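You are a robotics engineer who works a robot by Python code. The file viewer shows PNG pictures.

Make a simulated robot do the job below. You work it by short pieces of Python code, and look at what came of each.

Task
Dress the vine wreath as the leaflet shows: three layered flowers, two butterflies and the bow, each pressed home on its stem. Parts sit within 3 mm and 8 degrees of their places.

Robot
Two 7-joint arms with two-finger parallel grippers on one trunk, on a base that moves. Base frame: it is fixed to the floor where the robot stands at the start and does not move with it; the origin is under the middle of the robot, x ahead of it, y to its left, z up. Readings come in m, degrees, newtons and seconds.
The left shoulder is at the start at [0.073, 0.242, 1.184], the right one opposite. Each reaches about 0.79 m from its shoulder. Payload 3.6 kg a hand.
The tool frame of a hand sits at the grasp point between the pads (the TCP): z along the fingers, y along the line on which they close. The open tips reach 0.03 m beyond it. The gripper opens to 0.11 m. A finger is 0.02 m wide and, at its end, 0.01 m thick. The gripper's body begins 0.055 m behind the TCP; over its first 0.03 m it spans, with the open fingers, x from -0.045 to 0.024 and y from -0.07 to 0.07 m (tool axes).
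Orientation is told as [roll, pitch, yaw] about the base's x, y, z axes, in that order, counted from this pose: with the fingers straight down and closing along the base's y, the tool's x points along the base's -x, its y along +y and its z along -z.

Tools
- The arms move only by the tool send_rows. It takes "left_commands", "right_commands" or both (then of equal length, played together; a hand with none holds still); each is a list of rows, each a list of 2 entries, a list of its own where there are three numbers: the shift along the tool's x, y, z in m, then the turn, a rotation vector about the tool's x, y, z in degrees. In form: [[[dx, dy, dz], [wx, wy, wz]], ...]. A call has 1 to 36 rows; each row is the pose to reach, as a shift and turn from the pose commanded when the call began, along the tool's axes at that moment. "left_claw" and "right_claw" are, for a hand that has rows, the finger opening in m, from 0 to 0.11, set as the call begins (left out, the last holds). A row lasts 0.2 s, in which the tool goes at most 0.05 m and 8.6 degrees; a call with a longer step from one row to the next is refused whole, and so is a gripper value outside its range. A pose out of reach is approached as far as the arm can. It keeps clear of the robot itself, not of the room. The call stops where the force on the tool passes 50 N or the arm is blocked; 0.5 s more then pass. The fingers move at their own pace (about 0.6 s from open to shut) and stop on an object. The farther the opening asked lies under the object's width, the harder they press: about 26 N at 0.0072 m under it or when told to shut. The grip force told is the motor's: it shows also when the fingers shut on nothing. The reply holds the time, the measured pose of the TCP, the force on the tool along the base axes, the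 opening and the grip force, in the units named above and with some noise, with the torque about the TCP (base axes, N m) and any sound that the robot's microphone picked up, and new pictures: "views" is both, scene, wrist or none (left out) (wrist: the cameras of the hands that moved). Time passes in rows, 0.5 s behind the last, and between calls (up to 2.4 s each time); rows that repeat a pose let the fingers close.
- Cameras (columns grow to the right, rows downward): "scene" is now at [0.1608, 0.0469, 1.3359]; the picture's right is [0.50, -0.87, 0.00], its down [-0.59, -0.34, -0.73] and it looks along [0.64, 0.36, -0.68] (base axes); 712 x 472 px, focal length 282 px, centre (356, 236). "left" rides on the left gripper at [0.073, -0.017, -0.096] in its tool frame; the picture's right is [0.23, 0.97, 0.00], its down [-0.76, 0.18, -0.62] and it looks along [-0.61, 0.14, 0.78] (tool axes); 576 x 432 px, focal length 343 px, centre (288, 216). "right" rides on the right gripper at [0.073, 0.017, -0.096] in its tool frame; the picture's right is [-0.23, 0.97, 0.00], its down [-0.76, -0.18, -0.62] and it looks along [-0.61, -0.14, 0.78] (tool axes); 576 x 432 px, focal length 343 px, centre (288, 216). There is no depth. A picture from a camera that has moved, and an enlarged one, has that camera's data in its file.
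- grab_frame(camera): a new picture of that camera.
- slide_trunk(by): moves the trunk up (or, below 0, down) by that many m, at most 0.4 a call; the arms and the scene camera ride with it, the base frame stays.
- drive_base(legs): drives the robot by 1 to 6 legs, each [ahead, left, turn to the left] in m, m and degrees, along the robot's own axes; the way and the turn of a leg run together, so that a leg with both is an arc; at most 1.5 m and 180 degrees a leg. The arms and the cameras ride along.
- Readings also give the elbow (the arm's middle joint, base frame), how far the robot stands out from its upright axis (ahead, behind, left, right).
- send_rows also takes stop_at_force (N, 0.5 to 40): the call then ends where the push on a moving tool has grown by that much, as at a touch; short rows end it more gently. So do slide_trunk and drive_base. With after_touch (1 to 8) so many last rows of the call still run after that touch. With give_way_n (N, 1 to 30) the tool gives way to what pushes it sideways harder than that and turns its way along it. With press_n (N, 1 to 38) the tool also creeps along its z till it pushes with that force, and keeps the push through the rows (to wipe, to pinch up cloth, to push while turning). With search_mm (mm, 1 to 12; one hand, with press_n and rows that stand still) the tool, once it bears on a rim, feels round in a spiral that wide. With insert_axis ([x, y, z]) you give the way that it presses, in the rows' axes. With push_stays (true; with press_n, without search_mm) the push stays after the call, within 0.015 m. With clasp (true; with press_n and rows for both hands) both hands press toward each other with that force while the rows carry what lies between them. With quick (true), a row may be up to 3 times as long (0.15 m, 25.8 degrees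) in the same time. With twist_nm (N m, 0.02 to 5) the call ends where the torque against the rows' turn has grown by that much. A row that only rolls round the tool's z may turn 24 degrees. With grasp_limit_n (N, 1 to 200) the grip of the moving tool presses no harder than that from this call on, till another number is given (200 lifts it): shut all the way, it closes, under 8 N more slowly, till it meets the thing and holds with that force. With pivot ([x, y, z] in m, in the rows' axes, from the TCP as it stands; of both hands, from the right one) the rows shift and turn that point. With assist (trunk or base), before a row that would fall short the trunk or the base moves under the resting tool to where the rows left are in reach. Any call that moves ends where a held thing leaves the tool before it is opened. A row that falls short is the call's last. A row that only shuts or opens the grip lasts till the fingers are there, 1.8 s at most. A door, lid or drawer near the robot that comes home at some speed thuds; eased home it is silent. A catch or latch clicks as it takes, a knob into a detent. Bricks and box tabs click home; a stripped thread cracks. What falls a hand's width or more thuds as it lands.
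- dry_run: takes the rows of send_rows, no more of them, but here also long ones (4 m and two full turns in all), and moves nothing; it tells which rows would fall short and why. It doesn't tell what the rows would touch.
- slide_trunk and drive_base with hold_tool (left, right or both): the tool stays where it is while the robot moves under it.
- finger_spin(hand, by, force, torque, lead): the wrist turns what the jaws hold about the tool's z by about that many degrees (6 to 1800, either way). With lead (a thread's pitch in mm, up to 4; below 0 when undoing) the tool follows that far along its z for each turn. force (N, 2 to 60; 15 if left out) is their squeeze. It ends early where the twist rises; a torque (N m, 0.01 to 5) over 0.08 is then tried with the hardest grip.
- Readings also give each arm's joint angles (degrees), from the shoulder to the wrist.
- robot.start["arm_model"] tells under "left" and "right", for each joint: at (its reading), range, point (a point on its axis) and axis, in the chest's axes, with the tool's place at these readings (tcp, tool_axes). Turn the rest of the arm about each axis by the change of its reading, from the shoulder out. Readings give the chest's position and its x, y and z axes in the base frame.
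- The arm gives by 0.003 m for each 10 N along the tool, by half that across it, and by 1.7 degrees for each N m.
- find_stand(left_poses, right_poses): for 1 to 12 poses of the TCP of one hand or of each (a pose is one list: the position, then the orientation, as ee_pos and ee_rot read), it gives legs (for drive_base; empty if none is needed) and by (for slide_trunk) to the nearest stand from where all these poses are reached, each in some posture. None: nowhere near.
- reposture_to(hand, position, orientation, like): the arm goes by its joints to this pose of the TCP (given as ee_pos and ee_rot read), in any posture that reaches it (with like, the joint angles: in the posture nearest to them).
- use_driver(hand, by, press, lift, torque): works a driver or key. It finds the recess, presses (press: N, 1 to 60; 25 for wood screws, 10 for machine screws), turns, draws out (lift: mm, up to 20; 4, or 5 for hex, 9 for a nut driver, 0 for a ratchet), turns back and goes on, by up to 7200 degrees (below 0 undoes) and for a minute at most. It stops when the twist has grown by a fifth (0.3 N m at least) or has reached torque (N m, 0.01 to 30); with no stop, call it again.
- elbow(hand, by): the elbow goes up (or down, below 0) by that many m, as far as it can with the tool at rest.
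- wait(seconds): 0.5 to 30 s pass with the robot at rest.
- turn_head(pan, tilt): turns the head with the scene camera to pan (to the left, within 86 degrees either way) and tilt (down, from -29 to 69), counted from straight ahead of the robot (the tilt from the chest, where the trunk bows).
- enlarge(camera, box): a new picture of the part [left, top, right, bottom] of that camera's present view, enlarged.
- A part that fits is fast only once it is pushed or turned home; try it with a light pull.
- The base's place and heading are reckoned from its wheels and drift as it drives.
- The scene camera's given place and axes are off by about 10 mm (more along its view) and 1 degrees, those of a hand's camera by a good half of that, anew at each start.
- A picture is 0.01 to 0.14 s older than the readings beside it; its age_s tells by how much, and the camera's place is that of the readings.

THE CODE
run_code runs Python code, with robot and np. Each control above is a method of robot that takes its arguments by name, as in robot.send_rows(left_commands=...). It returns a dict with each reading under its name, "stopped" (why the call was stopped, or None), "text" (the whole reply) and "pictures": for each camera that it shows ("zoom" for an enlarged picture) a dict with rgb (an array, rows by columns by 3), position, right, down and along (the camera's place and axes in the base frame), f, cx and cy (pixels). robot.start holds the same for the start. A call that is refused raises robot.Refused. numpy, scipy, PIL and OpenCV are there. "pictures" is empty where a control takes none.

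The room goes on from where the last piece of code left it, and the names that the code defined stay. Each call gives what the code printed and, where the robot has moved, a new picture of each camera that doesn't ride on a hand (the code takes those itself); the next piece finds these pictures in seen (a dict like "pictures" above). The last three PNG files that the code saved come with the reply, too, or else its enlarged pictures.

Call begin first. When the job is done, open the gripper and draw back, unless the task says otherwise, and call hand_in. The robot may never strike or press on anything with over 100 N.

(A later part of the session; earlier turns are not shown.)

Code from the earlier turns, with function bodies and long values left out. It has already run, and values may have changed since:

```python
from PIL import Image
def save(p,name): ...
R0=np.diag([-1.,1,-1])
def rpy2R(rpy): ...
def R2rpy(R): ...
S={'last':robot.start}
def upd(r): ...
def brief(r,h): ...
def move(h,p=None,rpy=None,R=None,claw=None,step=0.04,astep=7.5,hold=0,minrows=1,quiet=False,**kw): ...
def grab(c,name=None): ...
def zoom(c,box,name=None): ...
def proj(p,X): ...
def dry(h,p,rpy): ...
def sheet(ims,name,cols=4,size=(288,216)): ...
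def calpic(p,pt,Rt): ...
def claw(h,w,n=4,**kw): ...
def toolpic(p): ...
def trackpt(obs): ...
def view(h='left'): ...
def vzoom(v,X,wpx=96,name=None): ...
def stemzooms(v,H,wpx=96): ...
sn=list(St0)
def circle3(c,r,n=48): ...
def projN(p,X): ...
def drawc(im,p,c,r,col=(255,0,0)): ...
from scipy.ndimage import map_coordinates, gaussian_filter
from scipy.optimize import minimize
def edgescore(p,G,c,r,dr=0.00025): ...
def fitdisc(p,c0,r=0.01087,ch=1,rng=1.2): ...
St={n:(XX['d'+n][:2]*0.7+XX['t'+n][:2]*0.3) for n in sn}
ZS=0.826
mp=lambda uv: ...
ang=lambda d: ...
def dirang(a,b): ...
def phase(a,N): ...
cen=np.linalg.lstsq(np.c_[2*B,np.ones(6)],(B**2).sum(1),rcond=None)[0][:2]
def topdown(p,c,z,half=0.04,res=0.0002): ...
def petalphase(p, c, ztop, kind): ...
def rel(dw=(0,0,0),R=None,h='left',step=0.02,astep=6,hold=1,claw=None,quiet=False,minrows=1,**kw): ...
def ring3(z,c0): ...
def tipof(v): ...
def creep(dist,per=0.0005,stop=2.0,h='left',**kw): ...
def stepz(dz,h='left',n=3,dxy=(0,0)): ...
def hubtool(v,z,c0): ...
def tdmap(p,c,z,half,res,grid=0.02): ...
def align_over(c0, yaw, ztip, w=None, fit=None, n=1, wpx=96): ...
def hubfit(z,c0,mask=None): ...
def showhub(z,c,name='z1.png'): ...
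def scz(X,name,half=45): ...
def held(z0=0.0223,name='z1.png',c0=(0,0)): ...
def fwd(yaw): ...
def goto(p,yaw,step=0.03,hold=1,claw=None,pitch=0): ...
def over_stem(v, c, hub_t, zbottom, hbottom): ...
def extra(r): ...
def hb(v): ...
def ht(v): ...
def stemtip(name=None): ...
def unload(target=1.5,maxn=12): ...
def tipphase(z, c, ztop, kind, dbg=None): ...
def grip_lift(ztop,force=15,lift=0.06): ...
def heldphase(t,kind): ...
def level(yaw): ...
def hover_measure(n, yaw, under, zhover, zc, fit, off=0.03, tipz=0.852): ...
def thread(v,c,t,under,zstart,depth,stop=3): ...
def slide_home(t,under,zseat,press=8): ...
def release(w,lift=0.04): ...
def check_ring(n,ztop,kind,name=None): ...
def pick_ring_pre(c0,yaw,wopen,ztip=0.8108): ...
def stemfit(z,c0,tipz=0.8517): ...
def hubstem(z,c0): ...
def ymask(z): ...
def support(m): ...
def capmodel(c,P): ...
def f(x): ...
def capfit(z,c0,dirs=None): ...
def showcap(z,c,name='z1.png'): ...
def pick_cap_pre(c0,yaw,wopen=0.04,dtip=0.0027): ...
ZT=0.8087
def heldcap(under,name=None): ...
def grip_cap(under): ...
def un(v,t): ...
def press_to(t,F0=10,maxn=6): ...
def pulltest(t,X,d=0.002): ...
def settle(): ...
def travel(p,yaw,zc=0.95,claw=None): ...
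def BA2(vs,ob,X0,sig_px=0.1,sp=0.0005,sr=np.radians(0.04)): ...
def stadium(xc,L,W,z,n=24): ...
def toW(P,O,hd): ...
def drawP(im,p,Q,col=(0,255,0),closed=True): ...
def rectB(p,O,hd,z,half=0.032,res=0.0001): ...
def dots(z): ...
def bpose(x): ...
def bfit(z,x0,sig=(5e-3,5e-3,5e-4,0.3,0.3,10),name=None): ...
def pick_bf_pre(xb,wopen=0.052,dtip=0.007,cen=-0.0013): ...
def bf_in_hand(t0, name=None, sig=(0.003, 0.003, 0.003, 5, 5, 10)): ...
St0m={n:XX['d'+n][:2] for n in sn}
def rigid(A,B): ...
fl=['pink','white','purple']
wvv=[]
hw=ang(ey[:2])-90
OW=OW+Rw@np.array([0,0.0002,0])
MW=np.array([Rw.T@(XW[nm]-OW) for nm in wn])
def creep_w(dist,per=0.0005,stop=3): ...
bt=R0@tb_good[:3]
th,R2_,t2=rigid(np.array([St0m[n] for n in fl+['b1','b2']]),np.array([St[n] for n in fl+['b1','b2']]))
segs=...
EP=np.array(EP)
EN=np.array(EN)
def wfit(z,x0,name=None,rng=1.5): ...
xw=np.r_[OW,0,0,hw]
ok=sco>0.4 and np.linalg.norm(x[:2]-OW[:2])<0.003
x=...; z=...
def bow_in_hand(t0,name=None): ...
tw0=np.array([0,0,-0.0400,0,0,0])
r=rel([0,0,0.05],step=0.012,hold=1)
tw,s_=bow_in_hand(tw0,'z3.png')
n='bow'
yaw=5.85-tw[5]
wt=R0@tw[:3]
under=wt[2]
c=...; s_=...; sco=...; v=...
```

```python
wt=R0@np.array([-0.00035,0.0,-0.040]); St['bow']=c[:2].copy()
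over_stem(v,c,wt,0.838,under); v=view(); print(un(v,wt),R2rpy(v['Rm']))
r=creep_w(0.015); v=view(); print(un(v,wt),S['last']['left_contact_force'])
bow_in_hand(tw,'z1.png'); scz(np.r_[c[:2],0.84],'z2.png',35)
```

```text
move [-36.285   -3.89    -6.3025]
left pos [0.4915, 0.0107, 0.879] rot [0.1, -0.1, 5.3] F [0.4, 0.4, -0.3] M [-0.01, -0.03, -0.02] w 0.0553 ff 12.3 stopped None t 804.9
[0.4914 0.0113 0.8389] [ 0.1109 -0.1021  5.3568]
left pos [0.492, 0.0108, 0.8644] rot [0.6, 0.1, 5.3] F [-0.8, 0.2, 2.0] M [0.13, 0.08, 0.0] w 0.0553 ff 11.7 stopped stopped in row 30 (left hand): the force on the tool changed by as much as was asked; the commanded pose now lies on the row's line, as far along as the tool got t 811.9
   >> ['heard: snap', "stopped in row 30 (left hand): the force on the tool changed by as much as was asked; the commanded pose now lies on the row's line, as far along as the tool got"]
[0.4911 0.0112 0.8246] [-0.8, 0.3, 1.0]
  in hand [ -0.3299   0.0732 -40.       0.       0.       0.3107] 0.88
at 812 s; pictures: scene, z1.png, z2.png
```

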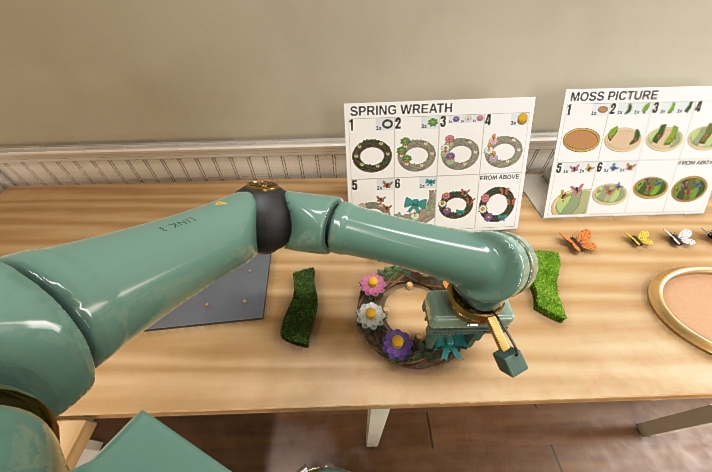

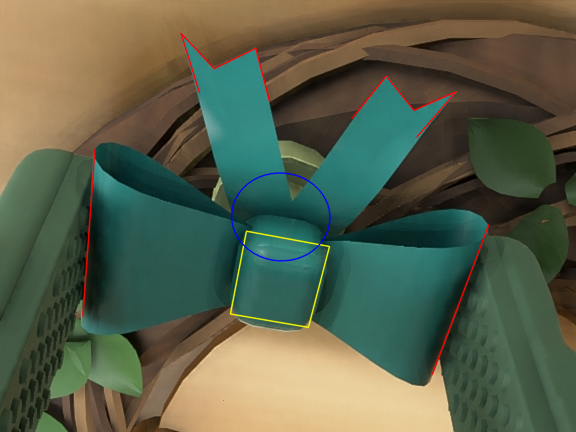

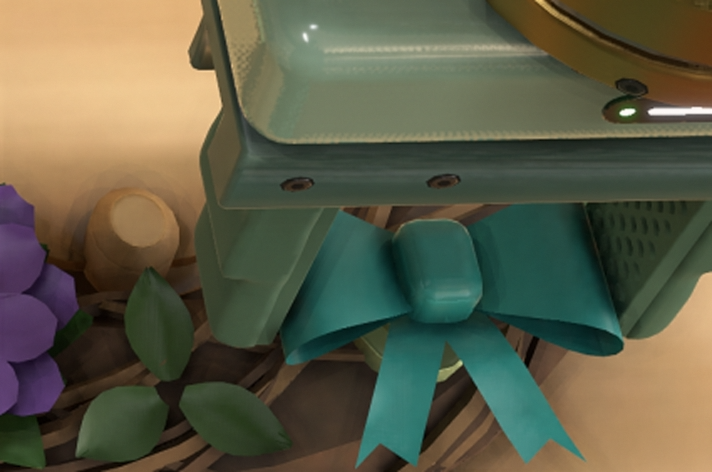

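```python
press_to(wt,7)
release(0.066,lift=0.05)
fv=[]
for pp,yw in [([0.47,0.06,0.96],0),([0.52,0.06,0.99],0),([0.54,0.17,0.95],-90),([0.56,0.10,0.97],-90)]:
    travel(np.array(pp),yw,claw=0.11); v=view(); v['z']={}
    for k in sn:
        X=np.r_[St[k],0.845]; u,w=proj(v['cal'],X)
        if 40<u<536 and 25<w<270: v['z'][k]=vzoom(v,X,144)
    fv.append(v)
sheet([v['pic']['rgb'] for v in fv],'z1.png',cols=2,size=(576,432))
sheet([v['z'][k]['rgb'] if k in v['z'] else np.zeros((432,576,3),np.uint8) for v in fv for k in sn],'z2.png',cols=6)
for i,v in enumerate(fv):
    for k,z in v['z'].items():
        if k in ('b1','b2'): print(i,k,bfit(z,np.r_[St[k],ZS,0,0,6],sig=(3e-3,3e-3,2e-3,5,5,10)))
        elif k=='bow': print(i,k,wfit(z,np.r_[St[k],ZS,0,0,6]))
        else:
            c,s=capfit(z,np.r_[St[k],0.8438]); print(i,k,c,round(s,2),'petal phase',round(tipphase(z,c,0.8438,'fl'),1))
```

```text
under [0.4911 0.0112 0.8246] [-1.4, -0.1, 1.5]
  under [0.4911 0.0113 0.8246] [-0.2, -2.8, 3.5]
  under [0.4911 0.0112 0.8245] [-0.6, 1.1, 6.3]
unloaded 0.8 [0.4919, 0.0112, 0.8644]
left pos [0.4894, 0.0098, 0.915] rot [0.1, 0.3, 5.2] F [0.4, 0.9, -0.5] M [0.0, -0.01, -0.04] w 0.066 ff 0.1 stopped None t 821.4
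left pos [0.4698, 0.0613, 0.9612] rot [-0.1, -0.2, 0.4] F [0.5, -0.5, -1.4] M [0.01, 0.0, 0.03] w 0.11 ff 0.0 stopped None t 823.2
   j [86.4, 18.2, -86.0, 116.0, 119.0, -117.0, 157.2] elbow [0.5784, 0.3298, 1.1294] chest [0.1669, 0.1492, 1.1934]
left pos [0.5194, 0.0586, 0.99] rot [-0.1, -0.1, -0.2] F [0.3, 0.9, -0.3] M [0.01, 0.01, -0.03] w 0.11 ff 0.2 stopped None t 824.5
   j [90.2, 20.7, -83.1, 108.7, 124.3, -118.6, 147.9] elbow [0.5799, 0.3423, 1.1537] chest [0.1667, 0.1495, 1.1935]
left pos [0.5406, 0.1704, 0.9511] rot [0.2, 0.0, -90.3] F [-0.4, -0.1, 0.6] M [-0.01, 0.03, 0.02] w 0.11 ff 0.1 stopped None t 828.4
   j [65.4, 37.9, -62.4, 123.0, 123.9, -138.7, 59.1] elbow [0.5445, 0.4491, 1.0625] chest [0.1681, 0.1488, 1.1939]
left pos [0.5608, 0.1009, 0.969] rot [-0.3, 0.2, -89.7] F [0.0, -0.6, -0.1] M [-0.01, 0.0, -0.04] w 0.11 ff 0.0 stopped None t 830.1
   j [72.6, 25.6, -65.3, 108.9, 125.7, -139.9, 60.1] elbow [0.5624, 0.3763, 1.0738] chest [0.1681, 0.1489, 1.1939]
0 pink [0.5978 0.1439 0.8438] 1.97 petal phase -4.6
0 white [0.5303 0.1455 0.8438] 1.96 petal phase -4.9
0 purple [0.4815 0.0989 0.8438] 1.96 petal phase -3.9
0 b2 (array([ 0.5852, -0.0213,  0.8268, -0.0614,  0.1018,  6.0186]), 14, np.float64(0.07540507733782788))
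0 bow (array([0.4905, 0.0113, 0.826 , 0.    , 0.    , 5.5157]), np.float64(0.6795282016325608))
1 pink [0.5964 0.1424 0.8438] 1.97 petal phase -4.7
1 white [0.5292 0.1441 0.8438] 1.95 petal phase -4.9
1 purple [0.4805 0.0977 0.8438] 1.96 petal phase -3.8
1 b1 (array([ 0.6431,  0.0334,  0.826 , -0.0134,  0.1395,  5.8281]), 14, np.float64(0.0732602935973932))
1 b2 (array([ 0.5843, -0.0225,  0.8264, -0.1426, -0.0196,  5.9749]), 8, np.float64(0.062395217290977724))
2 pink [0.5958 0.1428 0.8438] 1.97 petal phase -4.9
2 white [0.5284 0.1442 0.8438] 1.98 petal phase -4.9
2 purple [0.4795 0.0975 0.8438] 1.96 petal phase -4.0
2 bow (array([0.489 , 0.0101, 0.826 , 0.    , 0.    , 5.1652]), np.float64(0.5750140514124193))
3 pink [0.5972 0.1436 0.8438] 1.95 petal phase -4.8
3 purple [0.4806 0.0983 0.8438] 1.97 petal phase -3.7
3 b1 (array([0.6438, 0.0351, 0.8271, 0.0953, 0.0644, 5.8983]), 14, np.float64(0.08620091799186297))
3 b2 (array([ 0.5853, -0.0212,  0.8268, -0.1746,  0.0535,  6.0853]), 7, np.float64(0.0759497875244453))
3 bow (array([0.4902, 0.0102, 0.826 , 0.    , 0.    , 4.4351]), np.float64(0.3982071927744444))
at 831 s; pictures: scene, z1.png, z2.png
```

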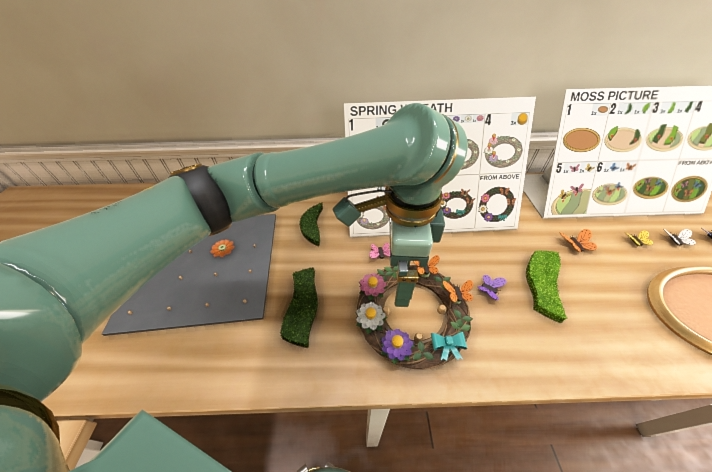

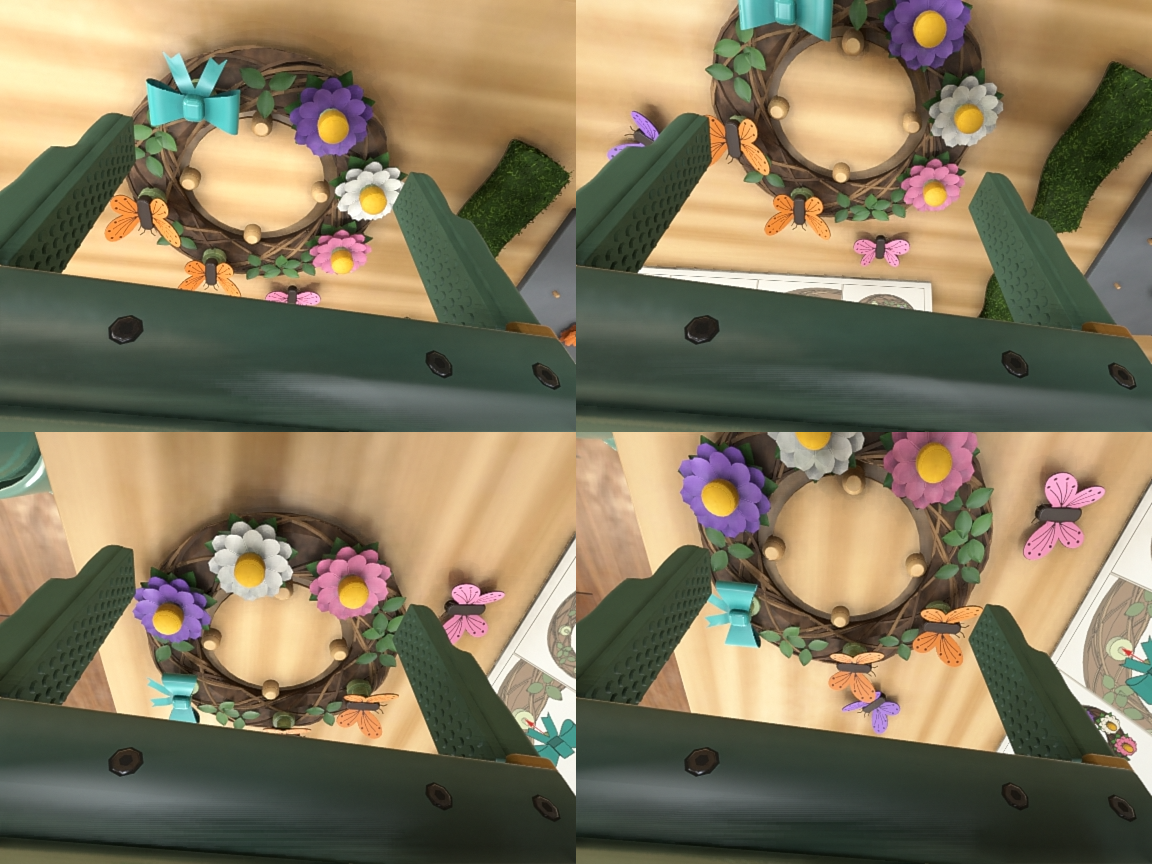

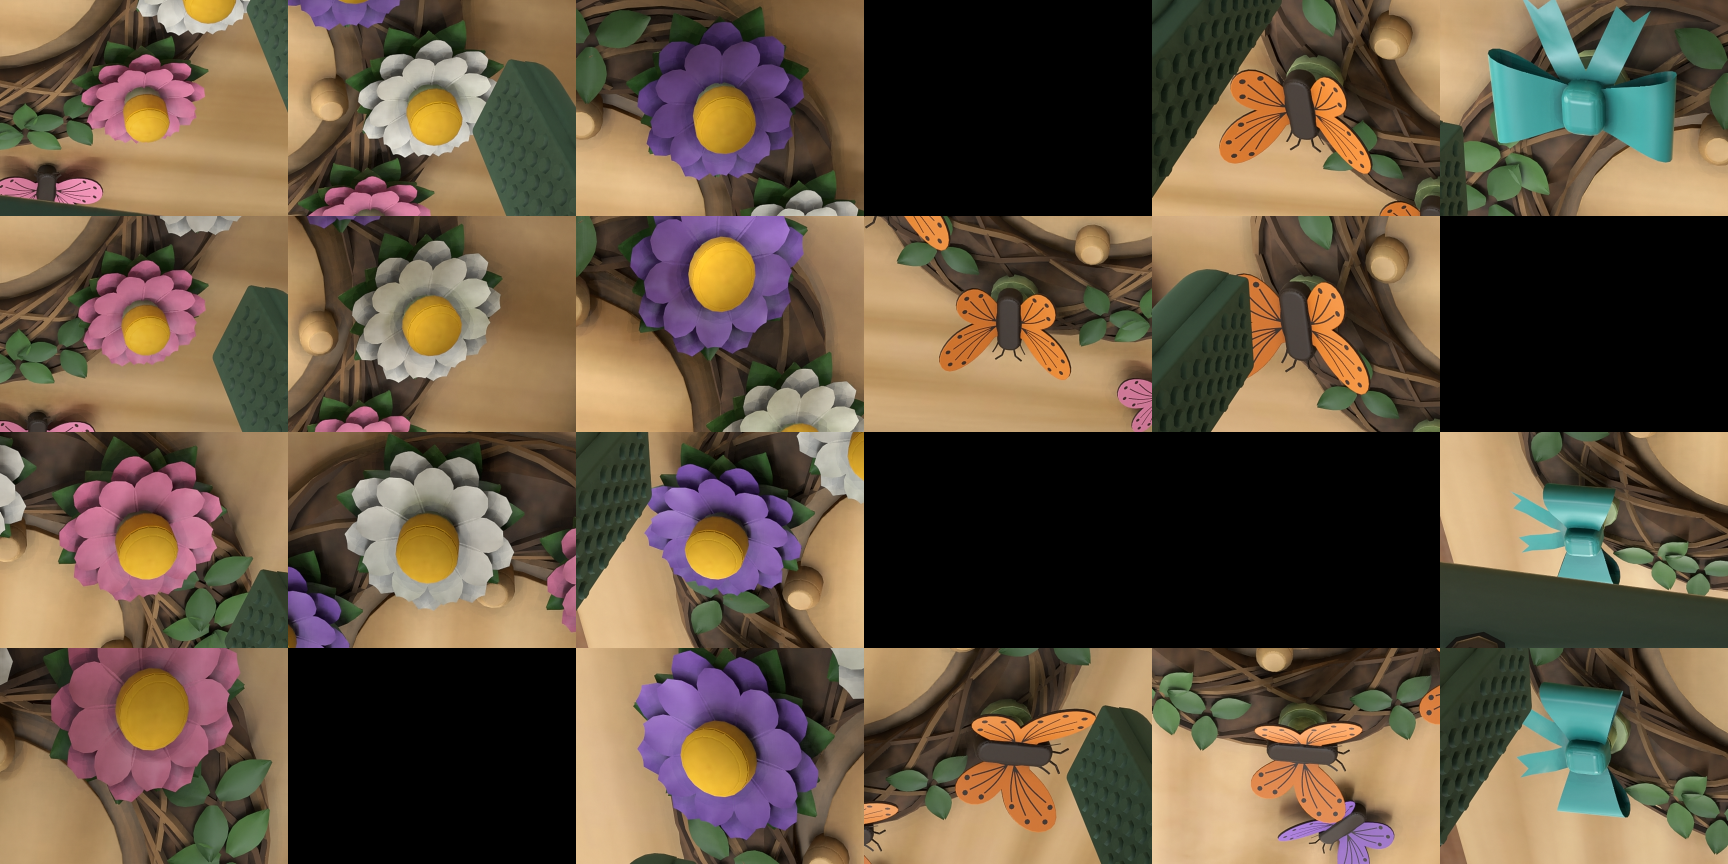

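```python
travel(np.array([0.58,0.34,0.95]),-90)
t=dry('left',[0.58,0.34,0.885],[0,-30,-95]); print(t)
if 'every row' in t:
    r=move('left',[0.58,0.34,0.93],[0,-30,-95],astep=5,hold=1); print(r['left_elbow'])
    r=move('left',[0.58,0.34,0.885],[0,-30,-95],step=0.015,hold=1,stop_at_force=5); print(r['left_elbow'])
    v=view(); save(v['pic'],'z1.png')
    zs=[vzoom(v,np.r_[St[k],0.84],96) for k in sn]
    sheet([z['rgb'][::-1,::-1].copy() for z in zs],'z2.png',cols=3,size=(576,432))
```

```text
left pos [0.5706, 0.3303, 0.9513] rot [0.3, -0.3, -90.2] F [-0.3, 0.4, 0.0] M [0.02, -0.01, -0.01] w 0.11 ff 0.1 stopped None t 832.7
   j [43.3, 66.4, -37.7, 130.4, 120.2, -127.3, 28.5] elbow [0.4623, 0.5957, 1.0881] chest [0.1678, 0.1489, 1.1942]
left pos [0.5813, 0.3394, 0.9495] rot [-0.4, 0.3, -89.7] F [-0.3, -0.6, 1.4] M [-0.02, 0.07, 0.02] w 0.11 ff 0.1 stopped None t 833.3
   j [42.9, 67.1, -37.1, 127.8, 120.4, -127.0, 25.9] elbow [0.4626, 0.5952, 1.0912] chest [0.1681, 0.149, 1.1941]
every row is in reach
left pos [0.5789, 0.3406, 0.9289] rot [0.3, -29.9, -95.1] F [-0.7, 0.2, 0.3] M [0.02, -0.07, -0.02] w 0.11 ff 0.0 stopped None t 835.4
[0.3829, 0.6394, 1.0751]
left pos [0.5799, 0.339, 0.886] rot [-0.4, -29.9, -94.8] F [0.2, 0.3, 0.5] M [0.0, 0.01, 0.0] w 0.11 ff 0.1 stopped None t 837.5
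[0.375, 0.6306, 1.0472]
at 838 s; pictures: scene, z1.png, z2.png
```

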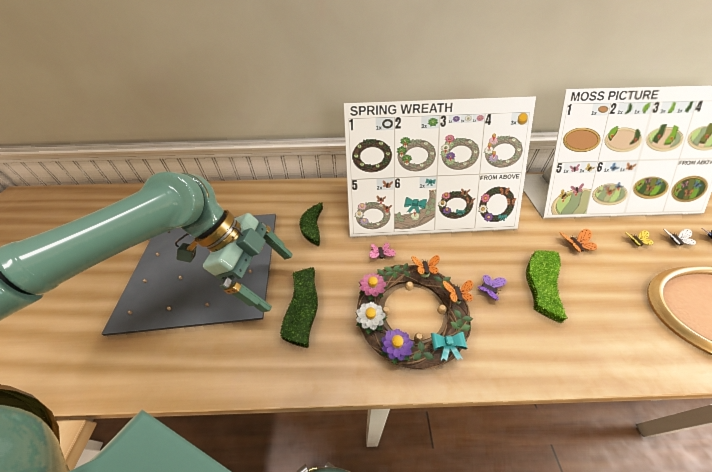

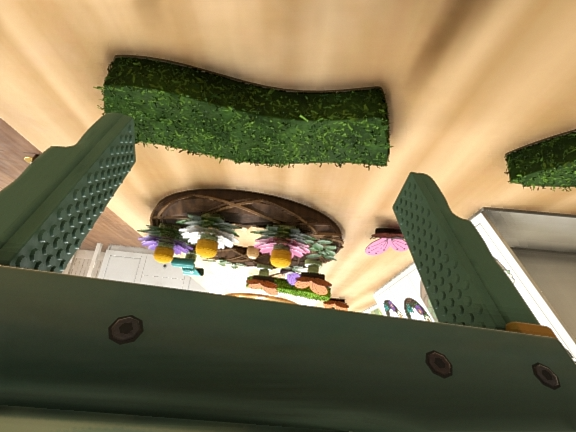

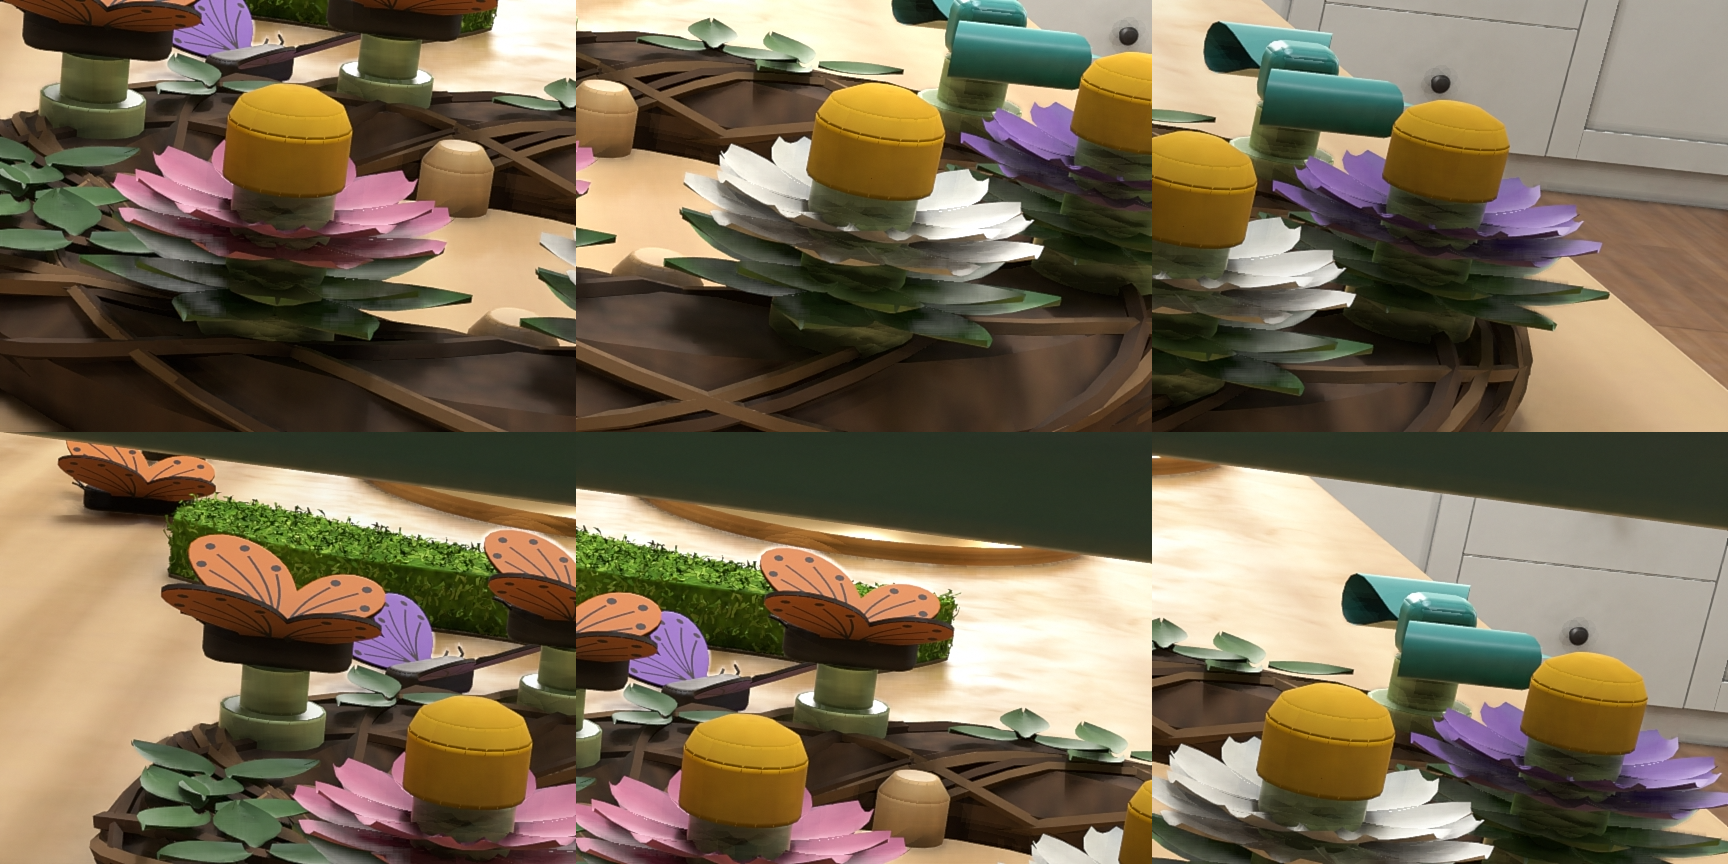

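```python
r=move('left',[0.58,0.36,0.98],[0,-20,-80],step=0.02,astep=5); extra(r)
r=move('left',[0.54,0.52,1.08],[0,0,-20],step=0.03,astep=6,claw=0.11,hold=1); extra(r)
r=upd(robot.wait(seconds=2)); extra(r); brief(r,'left'); brief(r,'right')
scz(np.r_[cen,0.83],'z1.png',90)
```

```text
left pos [0.5798, 0.3611, 0.9795] rot [0.1, -20.2, -80.2] F [0.2, -0.2, 0.1] M [-0.04, 0.0, 0.0] w 0.11 ff 0.1 stopped None t 839.5
left pos [0.5426, 0.5198, 1.0811] rot [0.1, -0.2, -19.9] F [-0.3, 1.0, -0.2] M [-0.01, 0.02, 0.03] w 0.11 ff 0.1 stopped None t 842.1
left pos [0.5427, 0.5196, 1.081] rot [0.2, -0.2, -20.0] F [-0.7, -0.6, 0.6] M [0.0, 0.03, 0.01] w 0.11 ff 0.0 stopped None t 844.1
right pos [0.3196, -0.2791, 1.1006] rot [-0.4, 0.4, -19.8] F [0.3, 0.0, -0.4] M [0.01, 0.03, -0.02] w 0.1103 ff 0.1 stopped None t 844.1
at 844 s; pictures: scene, z1.png
```

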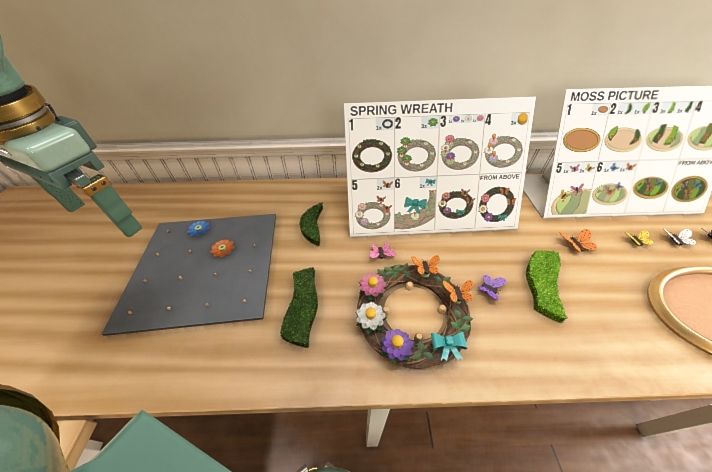

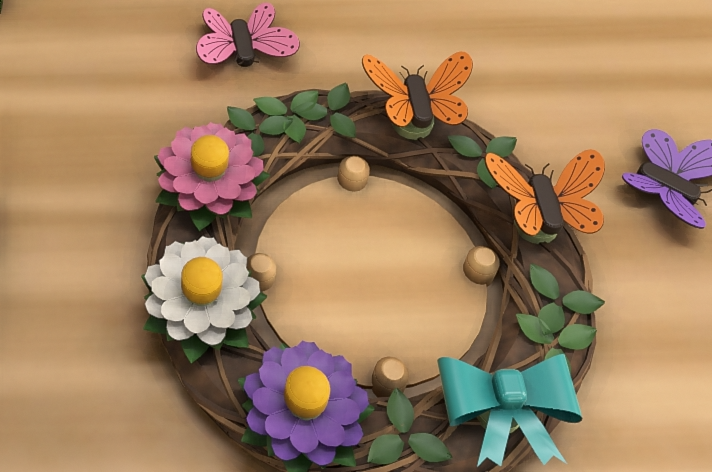

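Request:
hand_in()

```text
Handed in.
```

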